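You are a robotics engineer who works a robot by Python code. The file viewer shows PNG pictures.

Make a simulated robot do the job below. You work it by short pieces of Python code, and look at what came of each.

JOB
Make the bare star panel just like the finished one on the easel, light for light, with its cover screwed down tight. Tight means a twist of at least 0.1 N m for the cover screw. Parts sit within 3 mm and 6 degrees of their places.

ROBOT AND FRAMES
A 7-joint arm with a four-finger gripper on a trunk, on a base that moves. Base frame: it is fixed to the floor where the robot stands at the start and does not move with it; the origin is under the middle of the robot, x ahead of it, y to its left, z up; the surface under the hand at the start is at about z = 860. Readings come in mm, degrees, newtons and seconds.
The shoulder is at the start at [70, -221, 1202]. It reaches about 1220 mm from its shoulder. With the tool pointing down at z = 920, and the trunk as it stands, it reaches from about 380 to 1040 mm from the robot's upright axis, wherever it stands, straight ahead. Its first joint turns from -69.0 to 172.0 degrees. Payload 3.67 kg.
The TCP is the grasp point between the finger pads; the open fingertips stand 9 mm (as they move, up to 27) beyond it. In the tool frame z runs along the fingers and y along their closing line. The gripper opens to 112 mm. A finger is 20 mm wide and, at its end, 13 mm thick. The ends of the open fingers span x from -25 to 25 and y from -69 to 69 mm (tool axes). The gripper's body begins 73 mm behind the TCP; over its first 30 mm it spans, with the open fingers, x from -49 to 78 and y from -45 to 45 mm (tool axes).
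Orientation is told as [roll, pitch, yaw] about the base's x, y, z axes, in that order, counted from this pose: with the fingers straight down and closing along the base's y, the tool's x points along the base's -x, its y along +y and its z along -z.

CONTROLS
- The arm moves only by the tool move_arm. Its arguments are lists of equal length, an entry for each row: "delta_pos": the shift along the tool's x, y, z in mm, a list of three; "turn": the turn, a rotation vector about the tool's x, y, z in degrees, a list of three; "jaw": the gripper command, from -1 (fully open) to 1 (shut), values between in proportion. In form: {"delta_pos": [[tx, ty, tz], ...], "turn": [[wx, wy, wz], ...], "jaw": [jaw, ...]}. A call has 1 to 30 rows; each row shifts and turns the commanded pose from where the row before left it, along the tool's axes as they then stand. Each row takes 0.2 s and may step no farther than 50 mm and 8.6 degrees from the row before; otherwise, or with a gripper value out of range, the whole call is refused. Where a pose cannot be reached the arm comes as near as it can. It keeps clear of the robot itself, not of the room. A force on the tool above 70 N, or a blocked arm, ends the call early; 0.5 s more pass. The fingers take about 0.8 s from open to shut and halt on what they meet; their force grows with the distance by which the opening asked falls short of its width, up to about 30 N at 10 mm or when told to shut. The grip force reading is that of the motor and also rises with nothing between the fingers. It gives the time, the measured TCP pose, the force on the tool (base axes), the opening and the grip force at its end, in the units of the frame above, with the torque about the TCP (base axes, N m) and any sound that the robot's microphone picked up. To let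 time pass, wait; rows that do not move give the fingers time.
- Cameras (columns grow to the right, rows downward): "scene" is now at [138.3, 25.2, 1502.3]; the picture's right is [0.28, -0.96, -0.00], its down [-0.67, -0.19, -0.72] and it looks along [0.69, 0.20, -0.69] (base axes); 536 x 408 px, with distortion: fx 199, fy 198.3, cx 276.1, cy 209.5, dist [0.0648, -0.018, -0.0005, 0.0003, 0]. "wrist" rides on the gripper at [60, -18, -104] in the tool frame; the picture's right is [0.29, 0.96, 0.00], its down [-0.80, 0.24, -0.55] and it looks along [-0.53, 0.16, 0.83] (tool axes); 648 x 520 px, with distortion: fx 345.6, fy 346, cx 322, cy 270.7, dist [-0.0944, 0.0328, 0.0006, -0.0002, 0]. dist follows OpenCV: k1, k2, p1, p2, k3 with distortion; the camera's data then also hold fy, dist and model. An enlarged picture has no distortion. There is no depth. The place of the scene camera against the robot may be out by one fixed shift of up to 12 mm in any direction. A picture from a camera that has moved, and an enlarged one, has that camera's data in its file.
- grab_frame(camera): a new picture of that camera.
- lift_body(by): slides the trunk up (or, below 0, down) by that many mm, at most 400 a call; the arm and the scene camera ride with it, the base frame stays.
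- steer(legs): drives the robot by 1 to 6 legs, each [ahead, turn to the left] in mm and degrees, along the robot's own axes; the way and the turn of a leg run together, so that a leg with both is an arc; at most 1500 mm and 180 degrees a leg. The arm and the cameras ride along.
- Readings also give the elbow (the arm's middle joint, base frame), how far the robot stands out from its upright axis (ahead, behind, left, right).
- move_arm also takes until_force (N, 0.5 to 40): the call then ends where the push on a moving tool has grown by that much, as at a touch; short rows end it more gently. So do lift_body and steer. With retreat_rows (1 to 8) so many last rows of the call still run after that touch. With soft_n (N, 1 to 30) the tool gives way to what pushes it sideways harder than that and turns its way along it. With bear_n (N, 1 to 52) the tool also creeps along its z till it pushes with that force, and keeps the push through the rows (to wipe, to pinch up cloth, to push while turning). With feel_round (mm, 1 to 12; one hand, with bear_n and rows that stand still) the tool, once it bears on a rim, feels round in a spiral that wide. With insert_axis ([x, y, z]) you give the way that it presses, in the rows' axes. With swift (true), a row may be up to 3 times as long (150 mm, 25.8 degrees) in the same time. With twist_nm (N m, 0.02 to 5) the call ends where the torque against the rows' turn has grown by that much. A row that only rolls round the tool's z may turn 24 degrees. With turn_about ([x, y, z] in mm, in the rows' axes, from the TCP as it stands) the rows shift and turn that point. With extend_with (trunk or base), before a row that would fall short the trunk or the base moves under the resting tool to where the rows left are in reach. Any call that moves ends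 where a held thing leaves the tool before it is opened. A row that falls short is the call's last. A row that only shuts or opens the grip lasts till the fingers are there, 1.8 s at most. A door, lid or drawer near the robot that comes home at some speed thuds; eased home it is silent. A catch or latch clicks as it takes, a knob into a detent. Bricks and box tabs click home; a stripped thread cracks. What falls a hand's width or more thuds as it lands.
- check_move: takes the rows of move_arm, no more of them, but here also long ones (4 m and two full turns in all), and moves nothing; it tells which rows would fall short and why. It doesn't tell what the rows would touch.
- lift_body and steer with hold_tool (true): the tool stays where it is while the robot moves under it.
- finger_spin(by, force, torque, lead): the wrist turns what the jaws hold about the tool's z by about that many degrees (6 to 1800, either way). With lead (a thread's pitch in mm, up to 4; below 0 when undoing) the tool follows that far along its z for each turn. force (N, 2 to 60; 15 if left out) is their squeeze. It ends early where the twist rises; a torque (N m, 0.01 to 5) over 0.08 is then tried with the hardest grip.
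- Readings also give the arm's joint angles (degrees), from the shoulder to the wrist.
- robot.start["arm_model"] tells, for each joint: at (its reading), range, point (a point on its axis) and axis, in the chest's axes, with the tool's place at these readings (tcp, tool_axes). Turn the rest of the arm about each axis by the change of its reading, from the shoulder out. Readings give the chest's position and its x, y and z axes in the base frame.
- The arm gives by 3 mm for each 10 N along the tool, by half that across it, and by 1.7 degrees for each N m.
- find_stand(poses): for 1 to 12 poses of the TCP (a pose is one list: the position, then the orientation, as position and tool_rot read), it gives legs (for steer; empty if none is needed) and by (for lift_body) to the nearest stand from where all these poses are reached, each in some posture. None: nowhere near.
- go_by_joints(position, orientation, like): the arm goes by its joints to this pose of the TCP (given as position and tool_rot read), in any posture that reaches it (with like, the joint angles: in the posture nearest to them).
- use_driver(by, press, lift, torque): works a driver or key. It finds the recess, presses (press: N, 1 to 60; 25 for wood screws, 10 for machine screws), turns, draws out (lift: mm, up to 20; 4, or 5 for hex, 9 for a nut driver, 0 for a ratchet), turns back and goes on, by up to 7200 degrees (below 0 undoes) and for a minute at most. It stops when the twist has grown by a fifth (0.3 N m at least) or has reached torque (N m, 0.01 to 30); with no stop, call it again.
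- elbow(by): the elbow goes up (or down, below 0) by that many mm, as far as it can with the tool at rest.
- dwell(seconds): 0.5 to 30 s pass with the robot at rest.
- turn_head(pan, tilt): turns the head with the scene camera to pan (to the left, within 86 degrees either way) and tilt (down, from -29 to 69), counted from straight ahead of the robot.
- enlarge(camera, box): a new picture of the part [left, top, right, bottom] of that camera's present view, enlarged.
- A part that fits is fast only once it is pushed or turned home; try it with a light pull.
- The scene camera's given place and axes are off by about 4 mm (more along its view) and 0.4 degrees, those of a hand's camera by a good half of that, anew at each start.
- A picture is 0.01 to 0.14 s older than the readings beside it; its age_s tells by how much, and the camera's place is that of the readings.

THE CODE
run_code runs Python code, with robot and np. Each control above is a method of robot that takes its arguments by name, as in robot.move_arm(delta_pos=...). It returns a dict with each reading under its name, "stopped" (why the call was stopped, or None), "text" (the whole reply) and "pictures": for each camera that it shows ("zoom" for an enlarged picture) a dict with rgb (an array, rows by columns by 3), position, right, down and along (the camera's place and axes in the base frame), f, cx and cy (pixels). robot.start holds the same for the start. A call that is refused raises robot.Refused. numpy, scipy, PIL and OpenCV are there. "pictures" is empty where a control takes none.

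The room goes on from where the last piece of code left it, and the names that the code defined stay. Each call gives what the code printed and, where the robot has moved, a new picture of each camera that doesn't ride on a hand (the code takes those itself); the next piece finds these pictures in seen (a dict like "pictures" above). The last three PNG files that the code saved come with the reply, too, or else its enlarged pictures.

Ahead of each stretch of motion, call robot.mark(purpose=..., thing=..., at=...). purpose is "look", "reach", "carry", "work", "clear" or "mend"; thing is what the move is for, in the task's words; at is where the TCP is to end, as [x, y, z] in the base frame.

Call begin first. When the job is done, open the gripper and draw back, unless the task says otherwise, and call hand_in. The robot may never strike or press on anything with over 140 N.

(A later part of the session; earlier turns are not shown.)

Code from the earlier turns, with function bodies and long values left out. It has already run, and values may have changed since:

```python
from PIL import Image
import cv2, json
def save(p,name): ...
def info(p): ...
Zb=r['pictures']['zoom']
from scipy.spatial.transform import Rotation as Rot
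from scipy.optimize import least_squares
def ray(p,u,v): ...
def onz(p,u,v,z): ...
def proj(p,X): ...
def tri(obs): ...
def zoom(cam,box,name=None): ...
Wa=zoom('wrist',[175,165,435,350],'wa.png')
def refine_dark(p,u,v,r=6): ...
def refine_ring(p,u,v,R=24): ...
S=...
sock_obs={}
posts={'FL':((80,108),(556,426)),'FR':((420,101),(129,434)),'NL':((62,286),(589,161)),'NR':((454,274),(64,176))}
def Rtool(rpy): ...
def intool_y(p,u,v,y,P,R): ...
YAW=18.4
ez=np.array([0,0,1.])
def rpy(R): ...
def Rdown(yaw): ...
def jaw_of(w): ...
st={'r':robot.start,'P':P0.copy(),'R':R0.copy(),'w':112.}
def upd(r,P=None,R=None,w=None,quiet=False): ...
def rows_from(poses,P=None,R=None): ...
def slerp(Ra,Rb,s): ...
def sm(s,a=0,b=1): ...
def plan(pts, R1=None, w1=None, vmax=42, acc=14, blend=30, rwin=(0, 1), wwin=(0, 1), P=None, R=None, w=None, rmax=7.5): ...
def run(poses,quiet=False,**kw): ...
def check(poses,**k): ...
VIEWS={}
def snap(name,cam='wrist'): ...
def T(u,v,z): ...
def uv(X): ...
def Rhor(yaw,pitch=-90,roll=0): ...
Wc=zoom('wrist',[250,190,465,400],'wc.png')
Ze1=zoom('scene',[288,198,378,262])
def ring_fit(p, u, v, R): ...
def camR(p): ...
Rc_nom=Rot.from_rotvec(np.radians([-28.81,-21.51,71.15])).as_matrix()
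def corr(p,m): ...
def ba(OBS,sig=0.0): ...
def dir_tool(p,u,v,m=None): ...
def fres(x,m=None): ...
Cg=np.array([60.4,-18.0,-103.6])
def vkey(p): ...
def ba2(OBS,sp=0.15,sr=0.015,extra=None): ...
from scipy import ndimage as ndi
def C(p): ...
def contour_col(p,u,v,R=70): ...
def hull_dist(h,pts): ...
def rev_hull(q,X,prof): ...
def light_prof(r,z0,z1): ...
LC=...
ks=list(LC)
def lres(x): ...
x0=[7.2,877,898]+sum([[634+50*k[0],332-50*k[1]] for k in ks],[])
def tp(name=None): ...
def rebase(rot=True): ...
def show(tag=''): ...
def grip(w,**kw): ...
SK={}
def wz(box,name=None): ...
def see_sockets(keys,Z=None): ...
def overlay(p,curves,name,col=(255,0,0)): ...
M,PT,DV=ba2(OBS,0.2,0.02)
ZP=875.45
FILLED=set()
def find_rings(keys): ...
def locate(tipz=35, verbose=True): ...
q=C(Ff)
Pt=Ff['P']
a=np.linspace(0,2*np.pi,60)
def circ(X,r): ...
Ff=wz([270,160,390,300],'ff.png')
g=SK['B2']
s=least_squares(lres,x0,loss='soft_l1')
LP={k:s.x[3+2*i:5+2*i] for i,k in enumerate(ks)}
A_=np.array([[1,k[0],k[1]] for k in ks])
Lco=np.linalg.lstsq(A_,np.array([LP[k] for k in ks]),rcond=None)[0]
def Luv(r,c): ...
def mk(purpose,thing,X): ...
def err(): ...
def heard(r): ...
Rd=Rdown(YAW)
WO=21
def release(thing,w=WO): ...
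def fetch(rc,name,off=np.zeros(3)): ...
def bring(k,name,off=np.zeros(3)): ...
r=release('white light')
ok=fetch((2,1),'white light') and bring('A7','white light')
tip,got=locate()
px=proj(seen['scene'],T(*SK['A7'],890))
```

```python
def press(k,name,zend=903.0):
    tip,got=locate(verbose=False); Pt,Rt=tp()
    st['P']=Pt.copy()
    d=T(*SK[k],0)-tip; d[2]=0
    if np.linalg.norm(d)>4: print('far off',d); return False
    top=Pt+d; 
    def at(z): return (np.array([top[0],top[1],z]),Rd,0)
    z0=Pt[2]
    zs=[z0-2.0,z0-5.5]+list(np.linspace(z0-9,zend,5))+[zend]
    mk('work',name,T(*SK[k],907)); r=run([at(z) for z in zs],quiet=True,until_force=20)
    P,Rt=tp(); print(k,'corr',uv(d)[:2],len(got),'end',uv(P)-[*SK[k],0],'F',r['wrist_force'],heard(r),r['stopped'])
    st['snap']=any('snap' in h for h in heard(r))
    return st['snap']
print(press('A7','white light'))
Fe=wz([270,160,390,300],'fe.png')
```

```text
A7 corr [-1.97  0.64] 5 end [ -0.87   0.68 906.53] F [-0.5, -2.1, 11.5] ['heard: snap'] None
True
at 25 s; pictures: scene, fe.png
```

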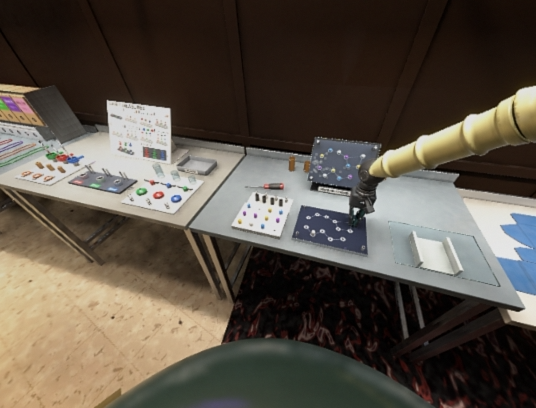

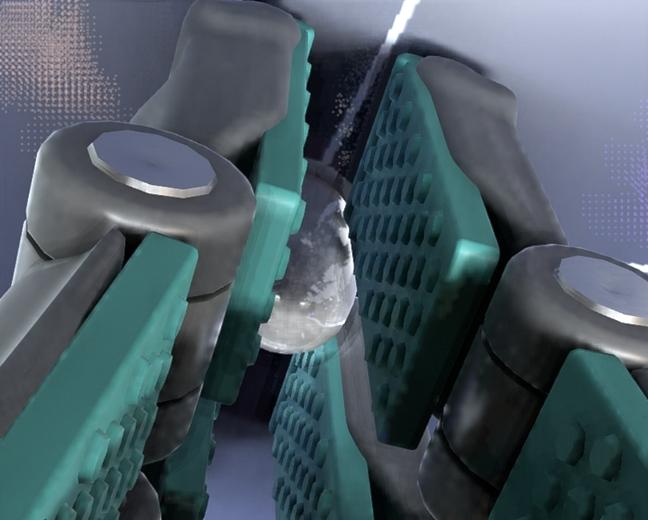

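```python
def release(thing,w=WO,z=907.0):
    p=st['P'].copy(); p[2]=max(p[2],z)
    mk('clear',thing,p); r=run([(p,st['R'],w)],quiet=True); return r
def do_light(rc,k,col,prev):
    release(prev+' light'); name=col+' light'
    if not fetch(rc,name): return False
    if not bring(k,name): return False
    if not press(k,name): return False
    FILLED.add(k); return True
FILLED.add('A7')
ok=do_light((2,2),'A6','yellow','white') and do_light((2,3),'A5','blue','yellow'); print(ok)
px=proj(seen['scene'],T(720,-30,880)); G3=zoom('scene',[px[0]-45,px[1]-35,px[0]+45,px[1]+33],'g3.png')
```

```text
at light: off [-0.91  2.54 -2.11] track [-0.91  2.54 -2.11] F [0.7, 0.6, 0.0]
grip w 9.7 F [2.3, -1.5, 1.4] off [-0.1   0.15 -1.04]
over socket: track [-1.47  1.73 -1.01] w 9.7 []
A6 corr [ 0.59 -0.88] 5 end [ -0.72   1.59 905.68] F [-1.4, 0.8, 7.9] ['heard: snap'] None
at light: off [ 0.79 -1.52 -1.05] track [ 0.79 -1.52 -1.05] F [0.6, 0.1, 0.4]
grip w 10.2 F [-1.4, -0.2, 0.8] off [ 0.82 -0.39 -0.97]
over socket: track [-0.07 -0.44 -0.4 ] w 10.2 []
A5 corr [-1.08  1.21] 5 end [  1.34   0.7  905.57] F [-0.8, -0.8, 6.9] ['heard: snap'] None
True
at 45 s; pictures: scene, g3.png
```

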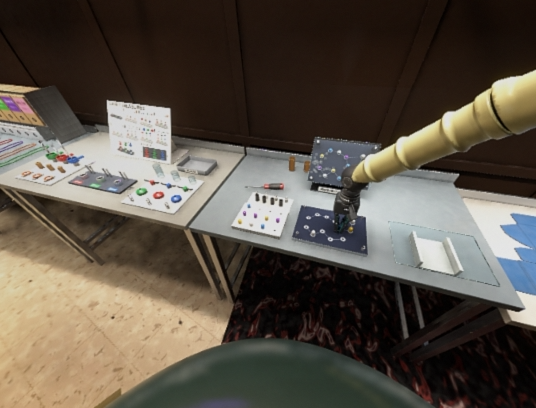

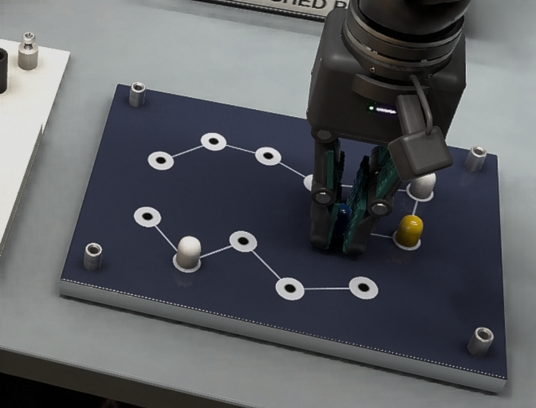

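```python
def locate(tipz=35,verbose=True):
    p0,got=find_rings([k for k in S if k not in FILLED])
    def tip(m):
        q=corr(p0,m); Rt=camR(q)@(Rot.from_rotvec(np.radians(M[3:])).as_matrix()@Rc_nom).T
        return q['position']-Rt@(Cg+M[:3])+Rt@[0,0,tipz]
    chain=st['P']+st['R']@[0,0,tipz]
    def res(dv):
        out=[]
        for k,(p,u,v) in got.items():
            q=corr(p,M+dv); X=T(*SK[k],ZP); out+=list((proj(q,X)-[u,v])/q['f']*np.linalg.norm(X-q['position'])/0.15)
        return np.array(out+list(dv[:3]/0.8)+list(dv[3:]/0.06)+list((tip(M+dv)-chain)/[0.6,0.6,0.8]))
    s=least_squares(res,np.zeros(6),loss='soft_l1',f_scale=2); dv=s.x
    a_,b=tip(M),tip(M+dv)
    if verbose: print('  rings',list(got),'read-chain',uv(a_-chain),'seen-chain',uv(b-chain),'rms',round(float(np.sqrt(np.mean(s.fun**2))),2))
    return b,got
def press(k,name,zend=903.0):
    tip,got=locate()
    st['P']=np.array([tip[0],tip[1],st['P'][2]])
    top=T(*SK[k],0); d=top-tip; d[2]=0
    if np.linalg.norm(d)>4: print('far off',d); return False
    z0=st['P'][2]
    zs=[z0-2.0,z0-5.5]+list(np.linspace(z0-9,zend,5))+[zend]
    mk('work',name,T(*SK[k],907)); r=run([(np.array([top[0],top[1],z]),Rd,0) for z in zs],quiet=True,until_force=20)
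    P,Rt=tp(); print(k,'end',uv(P)-[*SK[k],0],'F',r['wrist_force'],heard(r),r['stopped'])
    st['snap']=any('snap' in h for h in heard(r))
    return st['snap']
st['P']=T(*SK['A5'],903.0)
ok=do_light((1,3),'A4','purple','blue') and do_light((0,1),'A3','white','purple') and do_light((2,0),'A2','blue','white'); print(ok)
px=proj(seen['scene'],T(720,-30,880)); G3=zoom('scene',[px[0]-45,px[1]-35,px[0]+45,px[1]+33],'g3.png')
```

```text
at light: off [-0.31 -0.07  1.04] track [-0.31 -0.07  1.04] F [0.1, -0.1, 0.7]
grip w 10.2 F [0.2, -0.1, -0.5] off [-0.08 -0.33  0.84]
over socket: track [-0.9   0.61 -0.08] w 10.2 []
  rings ['A1', 'B1', 'B3'] read-chain [-0.76  0.57 -0.08] seen-chain [ 0.05  0.44 -0.38] rms 0.57
A4 end [ -0.61   1.04 905.88] F [-1.0, 0.5, 7.5] ['heard: snap'] None
at light: off [-1.28  0.42  0.12] track [-1.28  0.42  0.12] F [1.0, 0.7, 0.0]
grip w 9.9 F [0.1, 0.8, 0.6] off [-0.88  0.06 -0.18]
over socket: track [-0.72 -1.67  1.31] w 9.9 []
  rings ['A1', 'B1'] read-chain [-0.59 -1.7   1.31] seen-chain [-0.14 -0.83  0.29] rms 0.64
A3 end [ -0.56  -0.32 905.81] F [-0.3, -2.7, 7.1] ['heard: snap'] None
at light: off [ 0.47  1.53 -0.63] track [ 0.47  1.53 -0.63] F [-0.6, -0.3, 0.0]
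grip w 10.0 F [0.9, -4.6, 1.6] off [ 1.82 -0.39 -1.19]
over socket: track [ 1.42  0.24 -1.02] w 9.6 []
  rings ['A1'] read-chain [ 1.6   0.17 -1.02] seen-chain [ 0.41  0.4  -0.38] rms 0.61
A2 end [  0.59  -1.28 905.84] F [0.0, -1.8, 8.2] ['heard: snap'] None
True
at 72 s; pictures: scene, g3.png
```

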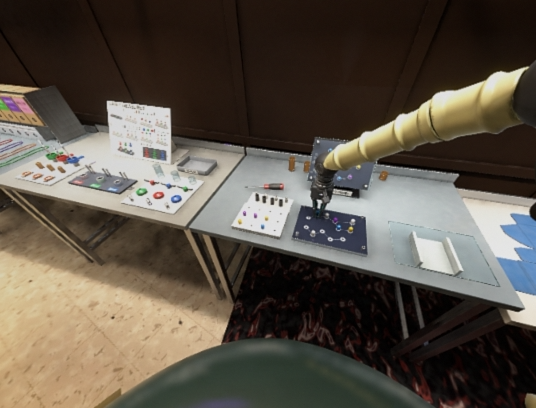

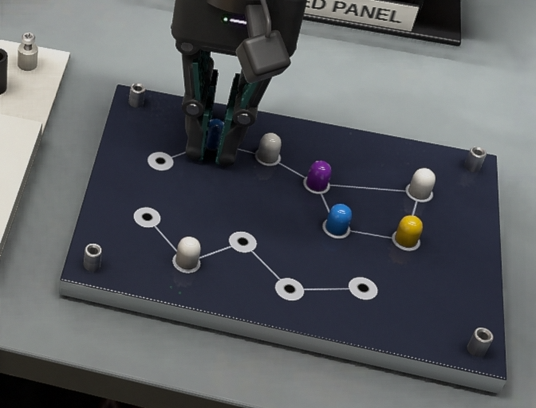

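```python
FILLED.update(['A5','A4','A3','A2'])
PO={k:uv(onz(C(Wa),*b,891.1))[:2] for k,(a_,b) in posts.items()}; print(PO)
PV=[]
def keep_posts(tag):
    r=robot.grab_frame(camera='wrist'); p0=r['pictures']['wrist']
    for k,g in PO.items():
        X=T(*g,891); d=X-p0['position']
        if d@p0['along']<30: continue
        c=proj(C(p0),X)
        if 15<c[0]<633 and 15<c[1]<340 and not (190<c[0]<470 and c[1]>150) and not (c[0]<230 and c[1]>305):
            l=int(np.clip(c[0]-54,0,540)); t=int(np.clip(c[1]-43,0,434))
            p=wz([l,t,l+108,t+86]); p['chain']=st['P'].copy(); PV.append((k,tag,p))
def do_light(rc,k,col,prev):
    release(prev+' light'); name=col+' light'
    if not fetch(rc,name): return False
    keep_posts('t%d%d'%rc)
    if not bring(k,name): return False
    keep_posts(k)
    if not press(k,name): return False
    FILLED.add(k); return True
ok=do_light((1,2),'A1','yellow','blue') and do_light((1,1),'B5','purple','yellow') and do_light((0,2),'B4','blue','purple'); print(ok)
print([(k,t) for k,t,p in PV])
px=proj(seen['scene'],T(720,-30,880)); G3=zoom('scene',[px[0]-45,px[1]-35,px[0]+45,px[1]+33],'g3.png')
```

```text
{'FL': array([803.96,  89.96]), 'FR': array([ 803.66, -154.77]), 'NL': array([639.39,  89.04]), 'NR': array([ 640.67, -155.5 ])}
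at light: off [ 0.27  0.6  -0.24] track [ 0.27  0.6  -0.24] F [0.0, 0.5, -0.7]
grip w 9.6 F [1.8, -1.3, 0.4] off [ 0.78  1.08 -0.84]
over socket: track [-1.62 -0.17 -0.41] w 9.6 []
  rings [] read-chain [-1.63 -0.15 -0.41] seen-chain [-0.53 -0.05 -0.2 ] rms 0.55
A1 end [ -0.24   0.47 905.78] F [1.3, -2.4, 6.4] ['heard: snap'] None
at light: off [ 1.58  1.47 -0.78] track [ 1.58  1.47 -0.78] F [0.9, 0.0, 0.4]
grip w 10.1 F [0.8, -2.9, 0.6] off [ 1.4   0.17 -0.09]
over socket: track [-1.28 -0.28  1.32] w 10.1 []
  rings ['B1', 'B3', 'B4'] read-chain [-1.26 -0.31  1.32] seen-chain [ 0.26 -0.39  0.34] rms 0.66
B5 end [ -0.17   1.49 906.93] F [-2.3, -0.9, 7.4] ['heard: snap'] None
at light: off [-0.45  0.71 -1.13] track [-0.45  0.71 -1.13] F [-0.7, -0.2, 0.3]
grip w 9.8 F [0.5, -0.7, -0.1] off [-0.17  0.32 -1.23]
over socket: track [ 0.67  0.33 -0.87] w 9.8 []
  rings ['B1'] read-chain [ 0.75  0.33 -0.87] seen-chain [ 0.3   0.18 -0.34] rms 0.35
B4 end [ -1.04   0.45 905.59] F [0.8, -2.8, 7.3] ['heard: snap'] None
True
[('NR', 'B5'), ('NL', 'B4'), ('NR', 'B4')]
at 100 s; pictures: scene, g3.png
```

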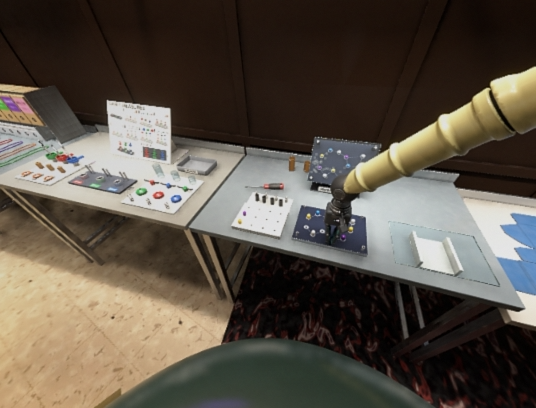

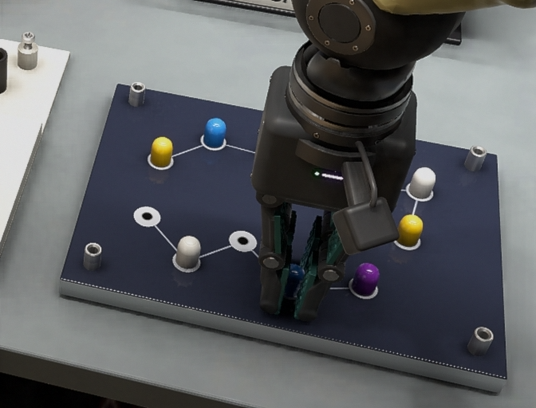

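```python
ok=do_light((0,0),'B3','yellow','blue') and do_light((1,0),'B1','purple','yellow'); print(ok)
print([(k,t) for k,t,p in PV])
ims=[]
for k,t,p in PV:
    im=p['rgb'].copy(); q=C(p)
    for z in (891.1,ZP): cv2.polylines(im,[np.round(proj(q,circ(T(*PO[k],z),5))*16).astype(np.int32)],True,(255,0,0),1,cv2.LINE_AA,4)
    ims.append(im)
while len(ims)%2: ims.append(ims[0]*0)
Image.fromarray(np.vstack([np.hstack(ims[i:i+2]) for i in range(0,len(ims),2)])).save('o.png')
px=proj(seen['scene'],T(810,250,890)); G4=zoom('scene',[px[0]-30,px[1]-25,px[0]+30,px[1]+20],'g4.png')
```

```text
at light: off [-0.14  1.45 -0.48] track [-0.14  1.45 -0.48] F [0.6, 1.2, 0.0]
grip w 10.2 F [0.9, -0.8, -0.4] off [ 0.32  1.05 -0.55]
over socket: track [-0.66 -0.67  0.26] w 10.2 []
  rings ['B1'] read-chain [-0.59 -0.8   0.26] seen-chain [-0.18 -0.39  0.08] rms 0.32
B3 end [ -0.3    0.72 905.59] F [-1.2, -1.2, 7.6] ['heard: snap'] None
at light: off [0.57 0.65 0.81] track [0.57 0.65 0.81] F [-0.1, -0.3, 0.0]
grip w 10.2 F [1.8, -3.2, 0.8] off [ 0.5  -0.29  0.53]
over socket: track [-0.    1.36 -0.32] w 9.6 []
  rings [] read-chain [ 0.13  1.26 -0.32] seen-chain [ 0.05  0.43 -0.16] rms 0.43
B1 end [ -0.65  -0.22 905.85] F [3.7, -2.5, 7.3] ['heard: snap'] None
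True
[('NR', 'B5'), ('NL', 'B4'), ('NR', 'B4'), ('NL', 'B3'), ('NL', 'B1')]
at 120 s; pictures: scene, o.png, g4.png
```

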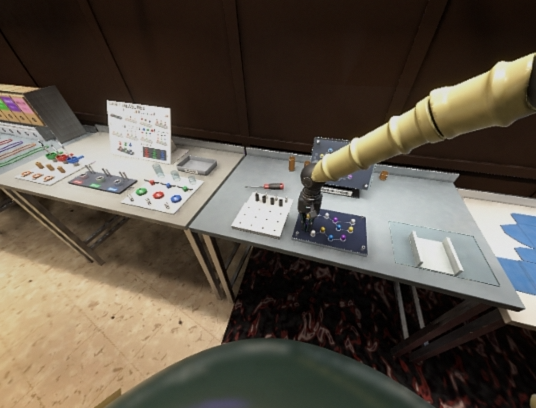

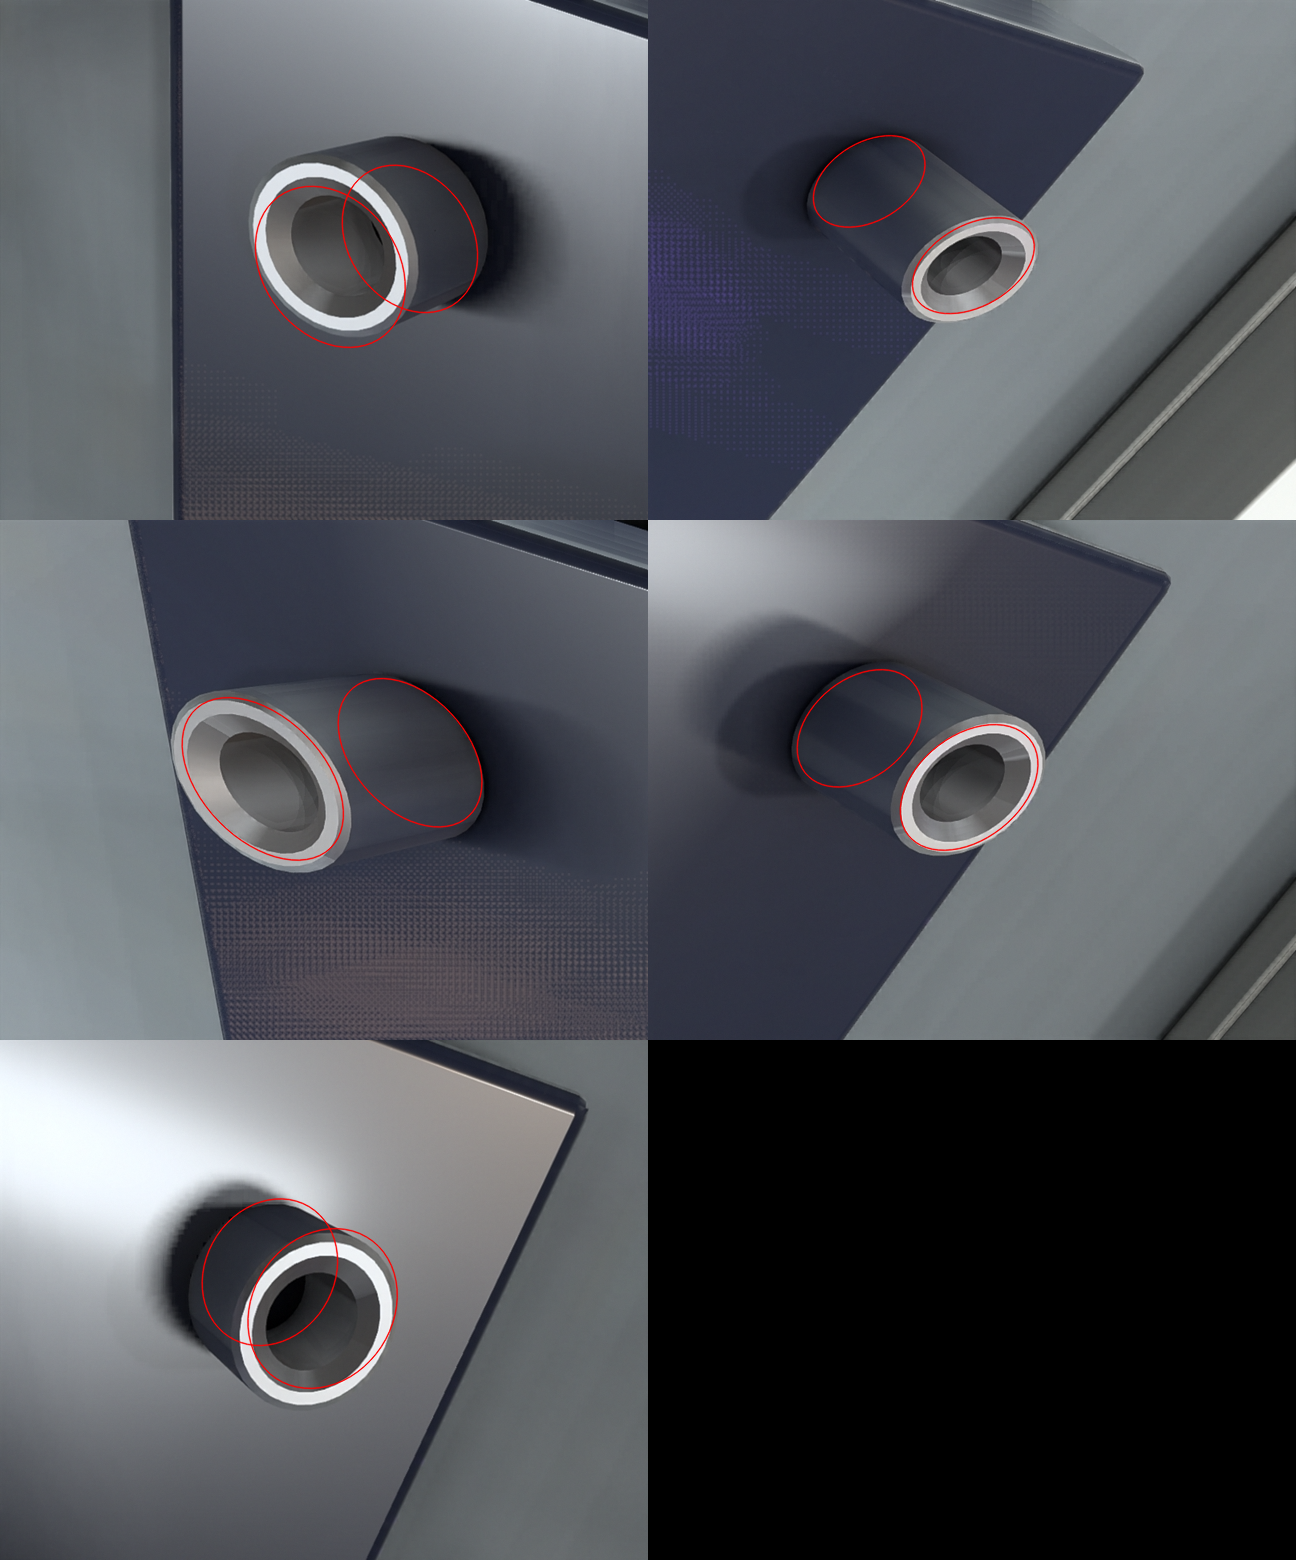

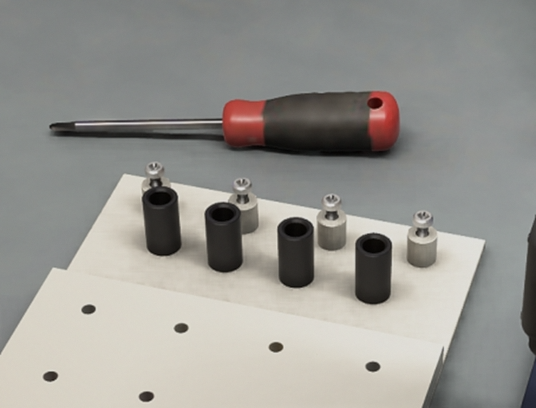

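```python
# posts from chain-based views
def recenter(p):
    q=C(p); q['position']=q['position']+(p['chain']-p['P']); return q
for (k,t,p),c in zip(PV,[(332,247),(970-648,270),(261,779-520),(969-648,786-520),(316,1323-1040)]):
    print(k,t,uv(onz(C(p),*c,891.3)),uv(onz(recenter(p),*c,891.3)))
# scene camera correction, start stand (Zb,Za) and present stand (Ze1)
def scorr(p,m):
    q=dict(p); Rc=camR(p); Rn=Rc@Rot.from_rotvec(np.radians(m[3:6])).as_matrix()
    q['position']=p['position']+Rc@m[:3]; q['right'],q['down'],q['along']=Rn[:,0],Rn[:,1],Rn[:,2]; return q
so=[(Zb,T(*SK[k],ZP),np.array(sock_obs[k][0][1:])) for k in S if k!='A7']
so+=[(G4,T(*Luv(2,c),877.1),np.array(px_)) for c,px_ in enumerate([(88.5,309.5),(181,328),(276,347),(373,366.5)])]
so+=[(G4,T(*Luv(1,c),877.1),np.array(px_)) for c,px_ in enumerate([(50.5,376.5),(146.5,396.5)])]
for k in S:
    X=T(*SK[k],ZP); c=proj(Ze1,X)
    try:
        c=refine_ring(Ze1,*(c+[0,0]),R=22); so.append((Ze1,X,np.array(c)))
    except Exception as e: print(k,e)
def sres(m): return np.concatenate([(proj(scorr(p,m),X)-c)/p['f']*900/0.3 for p,X,c in so]+[m[:3]/7,m[3:]/0.4])
s=least_squares(sres,np.zeros(6),loss='soft_l1'); MS=s.x; print(MS,np.round(s.fun[:-6].reshape(-1,2)*0.3,1).tolist())
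def SC(p): return scorr(p,MS)
for nm,pts in {'spacer':[((163,366),(373,243)),((232,382),(294,227)),((295,397),(222,212)),((349,412),(160,196))],'screw':[((122,393),(422,216)),((201,409),(332,199)),((278,425),(242,183)),((352,439),(154,168))]}.items():
    for a_,b in pts:
        X,e=tri([(C(Wc),*a_),(SC(G4),*b)]); print(nm,uv(X),e)
X,e=tri([(C(Wc),76,376),(SC(G4),485,240)]); print('tray2 corner',uv(X),e)
X,e=tri([(C(Wc),375,438),(SC(G4),124,174)]); print('tray2 corner',uv(X),e)
X,e=tri([(C(Wc),434,478),(SC(G4),50,126)]); print('driver tip',uv(X),e)
```

```text
NR B5 [ 639.24 -155.36  891.3 ] [ 640.22 -154.6   891.3 ]
NL B4 [639.74  88.91 891.3 ] [639.35  89.48 891.3 ]
NR B4 [ 640.56 -155.48  891.3 ] [ 640.18 -156.42  891.3 ]
NL B3 [639.2   88.83 891.3 ] [639.84  89.3  891.3 ]
NL B1 [640.24  88.97 891.3 ] [640.27  87.72 891.3 ]
[ -2.5  -13.29 -26.24  -0.93  -0.26  -0.57] [[1.3, 0.3], [0.4, 0.6], [-0.7, 0.8], [-1.2, 1.1], [-2.4, 0.8], [-3.8, 1.2], [1.4, -0.0], [0.4, -0.2], [-0.7, 0.3], [-2.0, 0.2], [-3.5, 0.6], [0.4, -0.5], [-0.8, -0.3], [-2.4, -0.0], [-3.9, 0.1], [1.0, -0.8], [-0.5, -0.6], [4.4, -1.0], [3.6, -0.0], [2.3, -0.2], [0.9, -0.0], [0.1, -0.3], [-13.3, 1.0], [-1.5, 1.2], [4.7, -1.8], [3.2, -2.9], [1.9, -1.8], [0.5, -2.5], [-12.7, 0.2]]
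spacer [809.67 201.15 892.19] [1.95, 1.95]
spacer [787.99 238.   913.83] [1.28, 1.28]
spacer [770.83 269.89 931.26] [0.27, 0.27]
spacer [787.82 310.26 917.47] [0.43, 0.43]
screw [858.69 185.45 873.9 ] [1.7, 1.7]
screw [854.3  236.8  877.59] [1.74, 1.74]
screw [778.42 261.53 946.55] [0.61, 0.61]
screw [830.55 331.1  897.46] [0.5, 0.5]
tray2 corner [901.41 156.15 826.81] [1.58, 1.58]
tray2 corner [859.   362.91 864.2 ] [0.64, 0.64]
driver tip [895.65 425.36 856.76] [0.03, 0.03]
at 120 s; pictures: none, as the robot has not moved
```

```python
FILLED.update(S.keys())
for z in (897,903):
    print(z,[uv(onz(C(Wc),*a_,z))[:2] for a_ in [(163,366),(232,382),(295,397),(349,412)]],[uv(onz(C(Wc),*a_,z-4))[:2] for a_ in [(122,393),(201,409),(278,425),(352,439)]])
g=uv(onz(C(Wc),163,366,900))[:2]
release('purple light'); p0=uv(st['P'])
tgt=T(*g,950); poses=plan([T(p0[0],p0[1],958),T(g[0],g[1],962),tgt],Rd,26,vmax=45,acc=10,blend=22,wwin=(0.3,1))
print(check(poses)); mk('reach','spacer',T(*g,912)); r=run(poses); show()
tp('w8'); Wg=wz([235,140,425,360],'wg.png'); Wh=wz([400,130,648,350],'wh.png'); keep_posts('sp')
for p in (Wg,Wh): p['chain']=st['P'].copy()
```

```text
897 [array([802.61, 201.18]), array([803.66, 243.89]), array([804.96, 284.14]), array([807.89, 320.24])] [array([835.88, 183.42]), array([835.65, 233.37]), array([835.77, 283.69]), array([834.66, 333.09])]
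903 [array([796.68, 200.13]), array([797.72, 242.13]), array([799.  , 281.69]), array([801.88, 317.19])] [array([829.46, 182.68]), array([829.24, 231.81]), array([829.35, 281.28]), array([828.27, 329.85])]
every row is in reach
t 122.9 pos [695.3, 443.0, 951.0] rot [0.0, 0.0, 18.0] F [-0.6, 0.0, -0.7] T [0.01, 0.0, 0.0] w 26.4 g 0.0 stop None | cmd [695.43 442.81 950.  ]
 true [801.08 200.87 950.48] rpy [-0.02 -0.08 18.18] cmd [799.65 200.66 950.  ]
at 123 s; pictures: scene, w8.png, wg.png, wh.png
```

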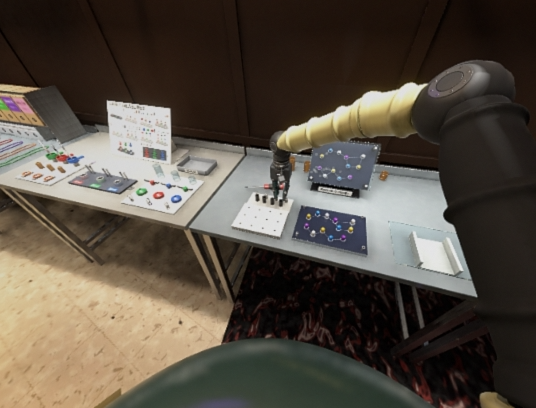

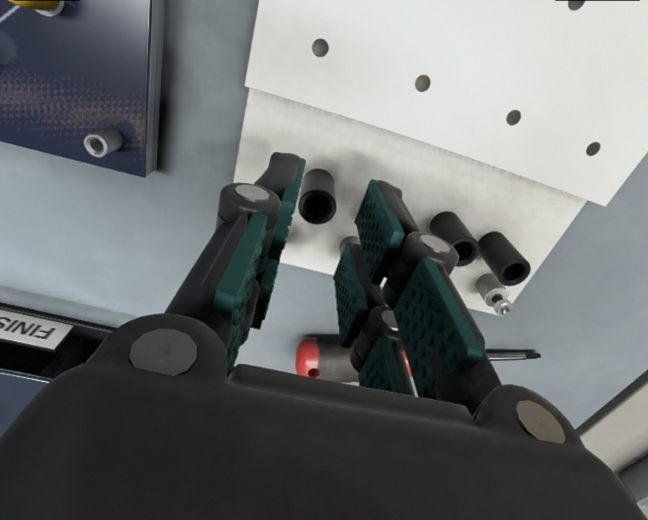

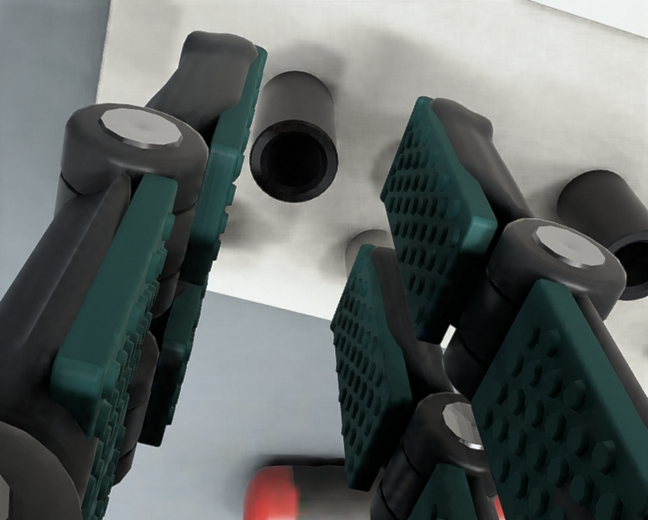

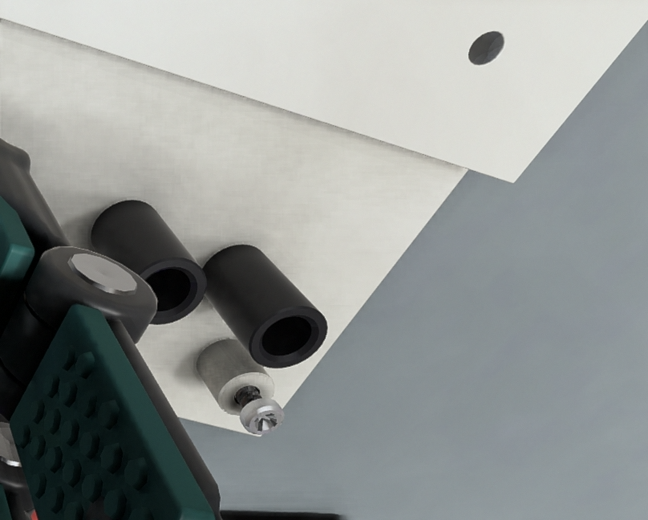

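```python
W8=VIEWS['w8']
def dark_center(p,u,v,R):
    g=p['rgb'].astype(np.float32).mean(2); u0,v0=int(u),int(v)
    w=g[max(v0-R,0):v0+R+1,max(u0-R,0):u0+R+1]; th=(np.percentile(w,90)+np.percentile(w,3))/2+20
    m=ndi.binary_fill_holes(w<th); lab,n=ndi.label(m); l=np.argmax(np.bincount(lab.ravel())[1:])+1
    cy,cx=ndi.center_of_mass(lab==l); return max(u0-R,0)+cx,max(v0-R,0)+cy
def tray_holes(keys):
    p0=robot.grab_frame(camera='wrist')['pictures']['wrist']; got=[]
    for k in keys:
        X=T(*Luv(*k),877.1); c=proj(C(p0),X)
        if not(15<c[0]<633 and 15<c[1]<140): continue
        l=int(np.clip(c[0]-54,0,540)); t=int(np.clip(c[1]-43,0,434)); p=wz([l,t,l+108,t+86]); c=proj(C(p),X)
        got.append((p,X,np.array(dark_center(p,*c,70))))
    return p0,got
def fit_view(p0,got,sig=0.15):
    def tip(m):
        q=corr(p0,m); Rt=camR(q)@(Rot.from_rotvec(np.radians(M[3:])).as_matrix()@Rc_nom).T
        return q['position']-Rt@(Cg+M[:3])+Rt@[0,0,35]
    chain=st['P']+st['R']@[0,0,35]
    def res(dv):
        out=[]
        for p,X,c in got:
            q=corr(p,M+dv); out+=list((proj(q,X)-c)/q['f']*np.linalg.norm(X-q['position'])/sig)
        return np.array(out+list(dv[:3]/0.8)+list(dv[3:]/0.06)+list((tip(M+dv)-chain)/[0.7,0.7,0.8]))
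    s=least_squares(res,np.zeros(6),loss='soft_l1',f_scale=2)
    print('  n',len(got),'read-chain',uv(tip(M)-chain),'seen-chain',uv(tip(M+s.x)-chain),'rms',round(float(np.sqrt(np.mean(s.fun**2))),2))
    return M+s.x,tip(M+s.x)-chain
p0,got=tray_holes([(2,0),(2,1),(2,2),(2,3)]); m8,e8=fit_view(p0,got)
for nm,a_,pb,b in [('sp3',(163,366),Wg,(294.5,160.5)),('sp0',(349,412),Wh,(288.5,336.5)),('sp1',(295,397),Wh,(169,290)),('screw0',(352,439),Wh,(263,419)),('t2',(375,438),Wh,(262,436))]:
    X,e=tri([(C(Wc),*a_),(corr(pb,m8),*b)]); print(nm,uv(X),e)
X,e=tri([(C(Wc),434,478),(corr(W8,m8),541,355)]); print('driver tip',uv(X),e)
Wi=wz([470,262,540,322],'wi.png')
```

```text
n 3 read-chain [1.48 0.21 0.48] seen-chain [ 0.13  1.56 -0.19] rms 0.9
sp3 [802.95 201.34 896.65] [0.1, 0.1]
sp0 [808.44 320.54 896.51] [0.05, 0.05]
sp1 [804.42 283.97 897.63] [0.09, 0.09]
screw0 [836.79 334.25 891.33] [0.29, 0.29]
t2 [860.26 363.63 863.79] [0.03, 0.03]
driver tip [888.49 420.75 863.57] [0.32, 0.32]
at 123 s; pictures: wi.png
```

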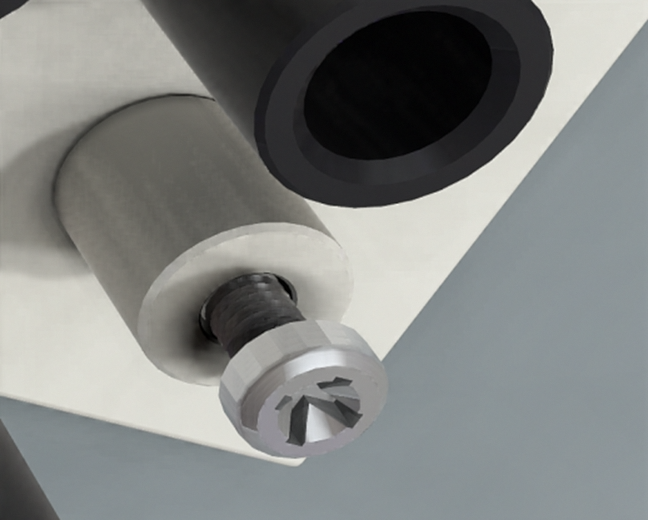

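```python
def fit_circles(q,items,x0,names):
    # items: list of (points, f(x)->(u,v,z,r))
    def res(x):
        out=[]
        for pts,f in items:
            u,v,z,r=f(x)
            for p_ in pts: out.append(np.linalg.norm(uv(onz(q,*p_,z))[:2]-[u,v])-r)
        return np.array(out)
    s=least_squares(res,x0); print(dict(zip(names,np.round(s.x,2).tolist())),'max',round(np.abs(s.fun).max(),2)); return s.x
q=corr(Wg,m8)
fit_circles(q,[([(250,160),(339,160),(294,202),(294,120),(263,131),(326,189)],lambda x:(x[0],x[1],896.7,x[2])),
               ([(298,71),(275,78),(322,82),(333,104)],lambda x:(x[0],x[1],x[3],x[2]))],[803,201,9,866],'u v r z0'.split())
q=corr(Wi,m8)
fit_circles(q,[([(254,145),(360,208),(553,52),(300,195),(470,172),(520,122)],lambda x:(x[0],x[1],896.7,x[2]))],[808,320,9],'u v r'.split())
fit_circles(q,[([(304,112),(360,159),(492,52),(440,12),(340,50),(450,125)],lambda x:(x[0],x[1],895.7,x[2]))],[808,320,6],'u v rin'.split())
fit_circles(q,[([(258,420),(305,455),(378,392),(340,365),(283,380),(360,428)],lambda x:(x[0],x[1],891.3,x[2])),
               ([(219,392),(250,343),(315,320),(360,332)],lambda x:(x[0],x[1],x[3],x[4])),
               ([(243,420),(275,370),(335,350),(386,385),(296,459),(360,435)],lambda x:(x[0],x[1],x[5],x[4])),
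               ([(138,325),(200,242),(280,222),(353,280),(195,384)],lambda x:(x[0],x[1],x[6],x[7])),
               ([(53,195),(100,122),(180,94)],lambda x:(x[0],x[1],x[8],x[7])),
               ([(200,322),(225,285),(265,273),(297,295)],lambda x:(x[0],x[1],x[6],x[9]))],[836,334,4,887,5.5,890,882,7,866,3],'u v rtop zhead0 rhead zhead1 zhold rhold z0 rhole'.split())
```

```text
{'u': 803.26, 'v': 201.48, 'r': 9.39, 'z0': 864.23} max 0.16
{'u': 808.7, 'v': 320.25, 'r': 9.54} max 0.27
{'u': 808.85, 'v': 320.79, 'rin': 5.86} max 0.33
{'u': 837.61, 'v': 335.82, 'rtop': 4.31, 'zhead0': 887.29, 'rhead': 5.25, 'zhead1': 890.84, 'zhold': 879.08, 'rhold': 8.13, 'z0': 861.53, 'rhole': 3.46} max 0.31
at 123 s; pictures: none, as the robot has not moved
```

```python
k,t,p=PV[-1]; print(k,t)
if t=='sp':
    im=p['rgb'].copy(); q=corr(p,m8)
    for z in (891.3,ZP): cv2.polylines(im,[np.round(proj(q,circ(T(803.7,89.3,z),5.5))*16).astype(np.int32)],True,(255,0,0),1,cv2.LINE_AA,4)
    Image.fromarray(im).save('o.png')
PO={'NL':np.array([639.7,89.0]),'NR':np.array([640.1,-155.3]),'FL':np.array([803.8,89.3]),'FR':np.array([804.1,-155.0])}
SP={3:np.array([803.2,201.4]),2:np.array([803.9,243.9]),1:np.array([805.0,284.1]),0:np.array([808.6,320.4])}
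OFFT=T(0.1,1.2,0)   # the arm ends this far left of its aim over the tray
def grab_spacer(i,first=False):
    g=SP[i]; tgt=T(*g,907.5)-OFFT; p0=uv(st['P'])
    if first: poses=plan([T(*g,935)-OFFT,tgt],Rd,WO,vmax=20,acc=8,wwin=(0,0.5))
    else: poses=plan([T(p0[0],p0[1],962),T(*g,962)-OFFT,tgt],Rd,WO,vmax=45,acc=10,blend=18,wwin=(0.3,0.7))
    c=check(poses[:30])
    if 'every row' not in c: print(c); return False
    mk('reach','spacer',tgt); r=run(poses,quiet=True)
    if r['stopped'] or np.linalg.norm(r['wrist_force'])>4: print(r['text']); return False
    r=grip(0,quiet=True); P,_=tp(); print('grip w',r['gripper_width'],'F',r['wrist_force'],'off',uv(P-T(*g,907.5)))
    return 12<r['gripper_width']<19
def bring_spacer(k):
    g=PO[k]; p0=uv(st['P']); tgt=T(*g,952)
    poses=plan([T(p0[0],p0[1],972),T(*g,972),tgt],Rd,0,vmax=45,acc=10,blend=16)
    c=check(poses[:30])
    if 'every row' not in c: print(c); return False
    mk('carry','spacer',T(*g,919)); r=run(poses,quiet=True); print('over post: track',uv(err()),'w',r['gripper_width'],heard(r))
    return not r['stopped']
def view_post(k,name):
    p=wz([270,150,390,290]); p['chain']=st['P'].copy(); q=recenter(p); im=p['rgb'].copy()
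    for z in (891.3,ZP): cv2.polylines(im,[np.round(proj(q,circ(T(*PO[k],z),5.5))*16).astype(np.int32)],True,(255,0,0),1,cv2.LINE_AA,4)
    for z in (43.3,10.8): cv2.polylines(im,[np.round(proj(q,circ(st['P']-z*ez,9.45))*16).astype(np.int32)],True,(0,255,0),1,cv2.LINE_AA,4)
    Image.fromarray(im).save(name); return p
ok=grab_spacer(3,True) and bring_spacer('FR'); print(ok)
tp('w9'); Vp=view_post('FR','vp.png')
```

```text
FL sp
grip w 14.7 F [0.1, 0.3, 0.6] off [ 0.18 -0.69 -1.16]
over post: track [-1.55  1.01 -1.12] w 14.7 []
True
at 128 s; pictures: scene, o.png, w9.png, vp.png
```

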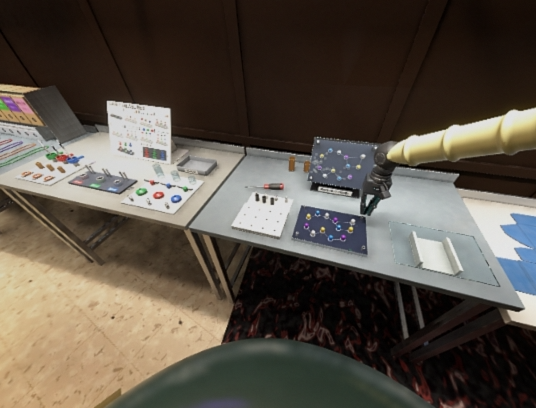

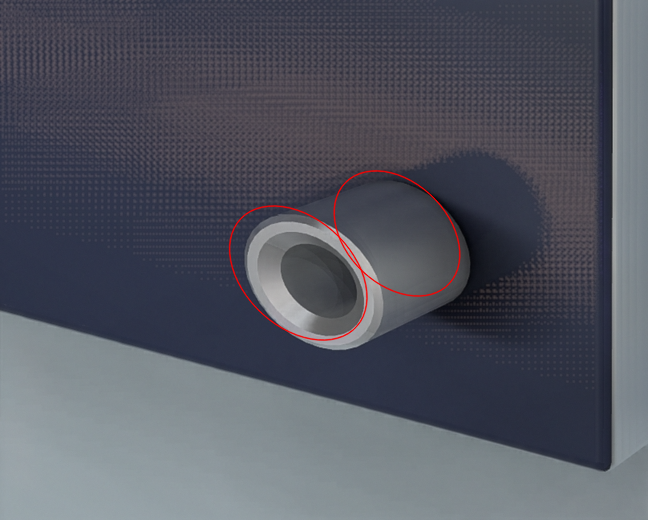

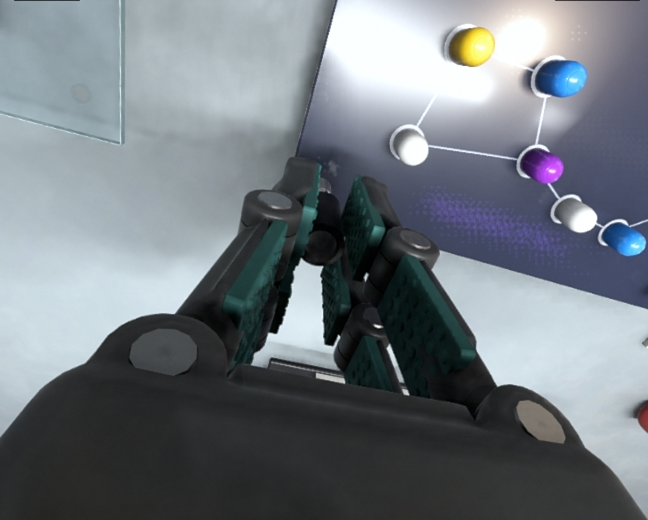

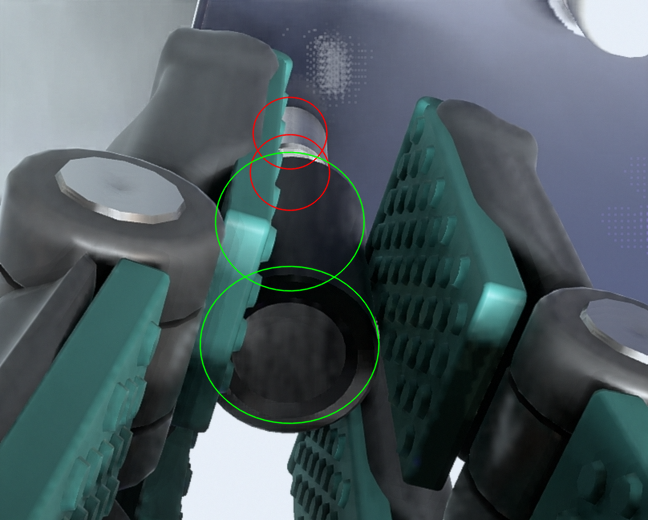

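```python
Cv1=wz([0,30,160,160],'cv1.png'); Cv1['chain']=st['P'].copy()
def set_spacer(k,d=(0,0)):
    g=PO[k]+np.array(d); z0=st['P'][2]
    zs=[z0-4,z0-9,z0-14,z0-19,z0-24,z0-29,920,917.5,917.5]
    mk('carry','spacer',T(*g,918.5)); r=run([(T(*g,z),Rd,0) for z in zs],quiet=True,until_force=10)
    P,_=tp(); print(k,'end',uv(P)-[*g,0],'F',r['wrist_force'],heard(r),r['stopped']); return P[2]<921.5
print(set_spacer('FR',(0.8,0)))
px=proj(seen['scene'],T(780,-130,890)); G3=zoom('scene',[px[0]-25,px[1]-22,px[0]+25,px[1]+16],'g3.png')
```

```text
FR end [ -0.95  -0.24 918.18] F [0.9, -0.6, 1.5] [] None
True
at 130 s; pictures: scene, cv1.png, g3.png
```

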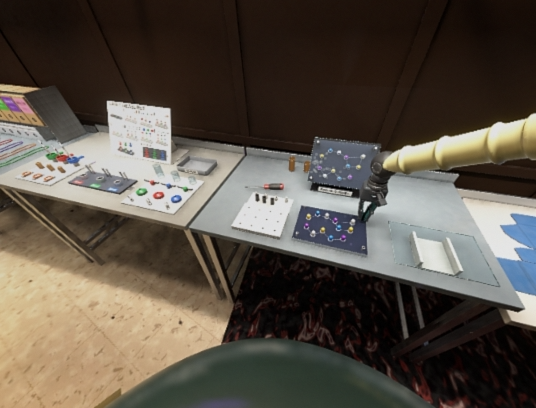

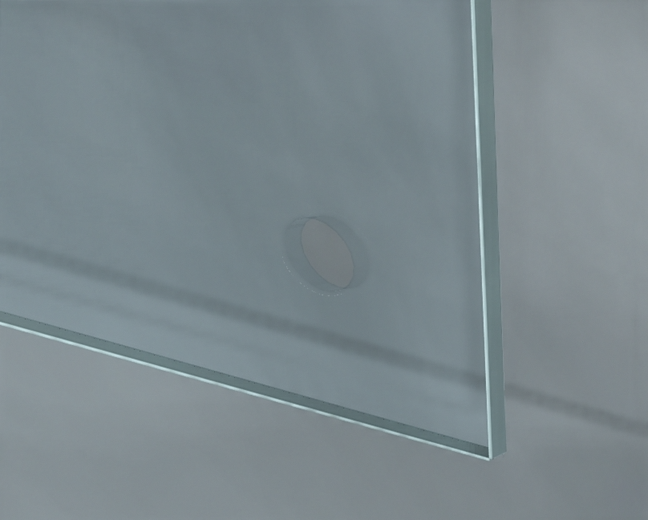

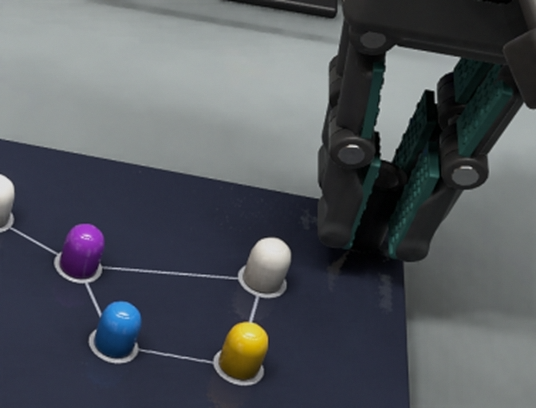

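```python
tp('w10'); Cv2=wz([0,20,160,150]); Cv2['chain']=st['P'].copy(); VIEWS['w10']['chain']=st['P'].copy()
release('spacer',w=26,z=918)
ok=grab_spacer(2) and bring_spacer('NR'); print(ok)
tp('w11'); VIEWS['w11']['chain']=st['P'].copy(); Vp=view_post('NR','vp.png'); save(Cv2,'cv2.png')
```

```text
grip w 15.4 F [0.9, 0.8, -0.4] off [-0.2  -0.11 -1.43]
over post: track [-0.5   0.45  1.07] w 15.4 []
True
at 139 s; pictures: scene, w11.png, vp.png, cv2.png
```

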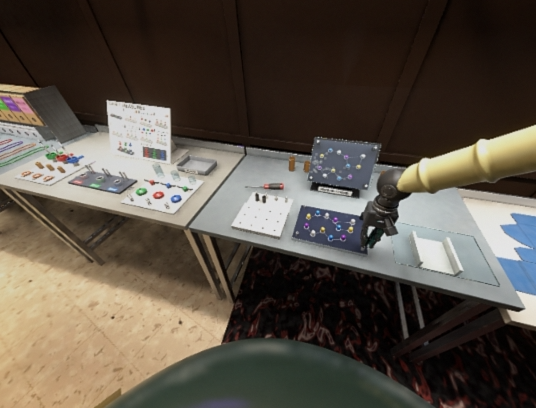

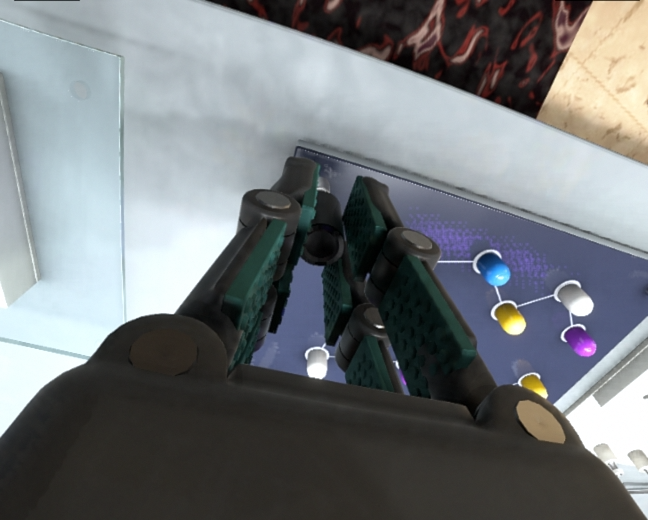

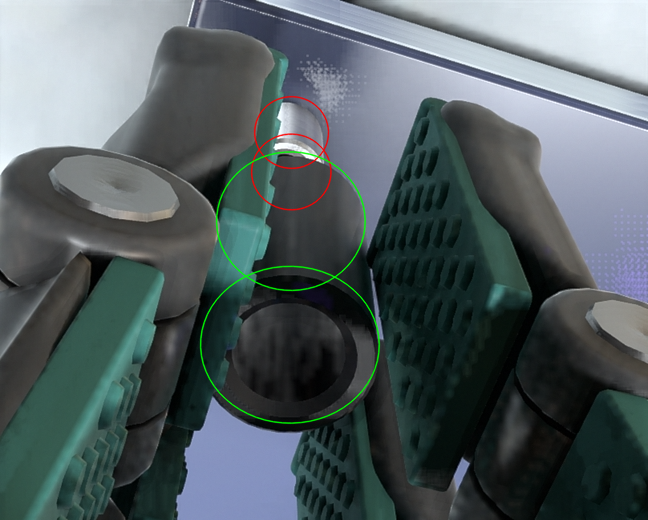

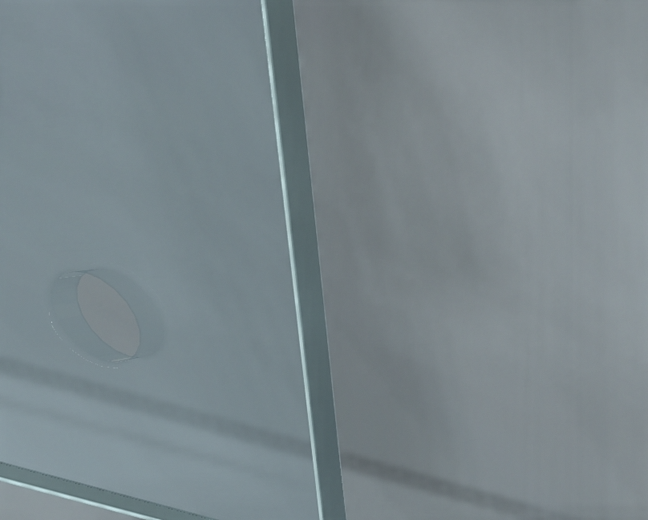

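```python
Cv3=wz([0,10,160,140],'cv3.png'); Cv3['chain']=st['P'].copy()
Cv3b=wz([0,230,160,380]); Cv3b['chain']=st['P'].copy()
ok=set_spacer('NR',(0.3,-0.4)); print(ok)
Cv4=wz([0,0,160,130],'cv4.png'); Cv4['chain']=st['P'].copy()
if ok:
    release('spacer',w=26,z=918)
    ok=grab_spacer(1) and bring_spacer('FL'); print(ok)
    tp('w12'); VIEWS['w12']['chain']=st['P'].copy(); Vp=view_post('FL','vp.png')
```

```text
NR end [ -0.1    1.32 918.31] F [-0.4, 0.2, 3.9] [] None
True
grip w 14.7 F [0.4, -0.3, -0.1] off [ 0.28  0.73 -0.56]
over post: track [ 0.37  0.96 -0.38] w 14.7 []
True
at 148 s; pictures: scene, cv4.png, w12.png, vp.png
```

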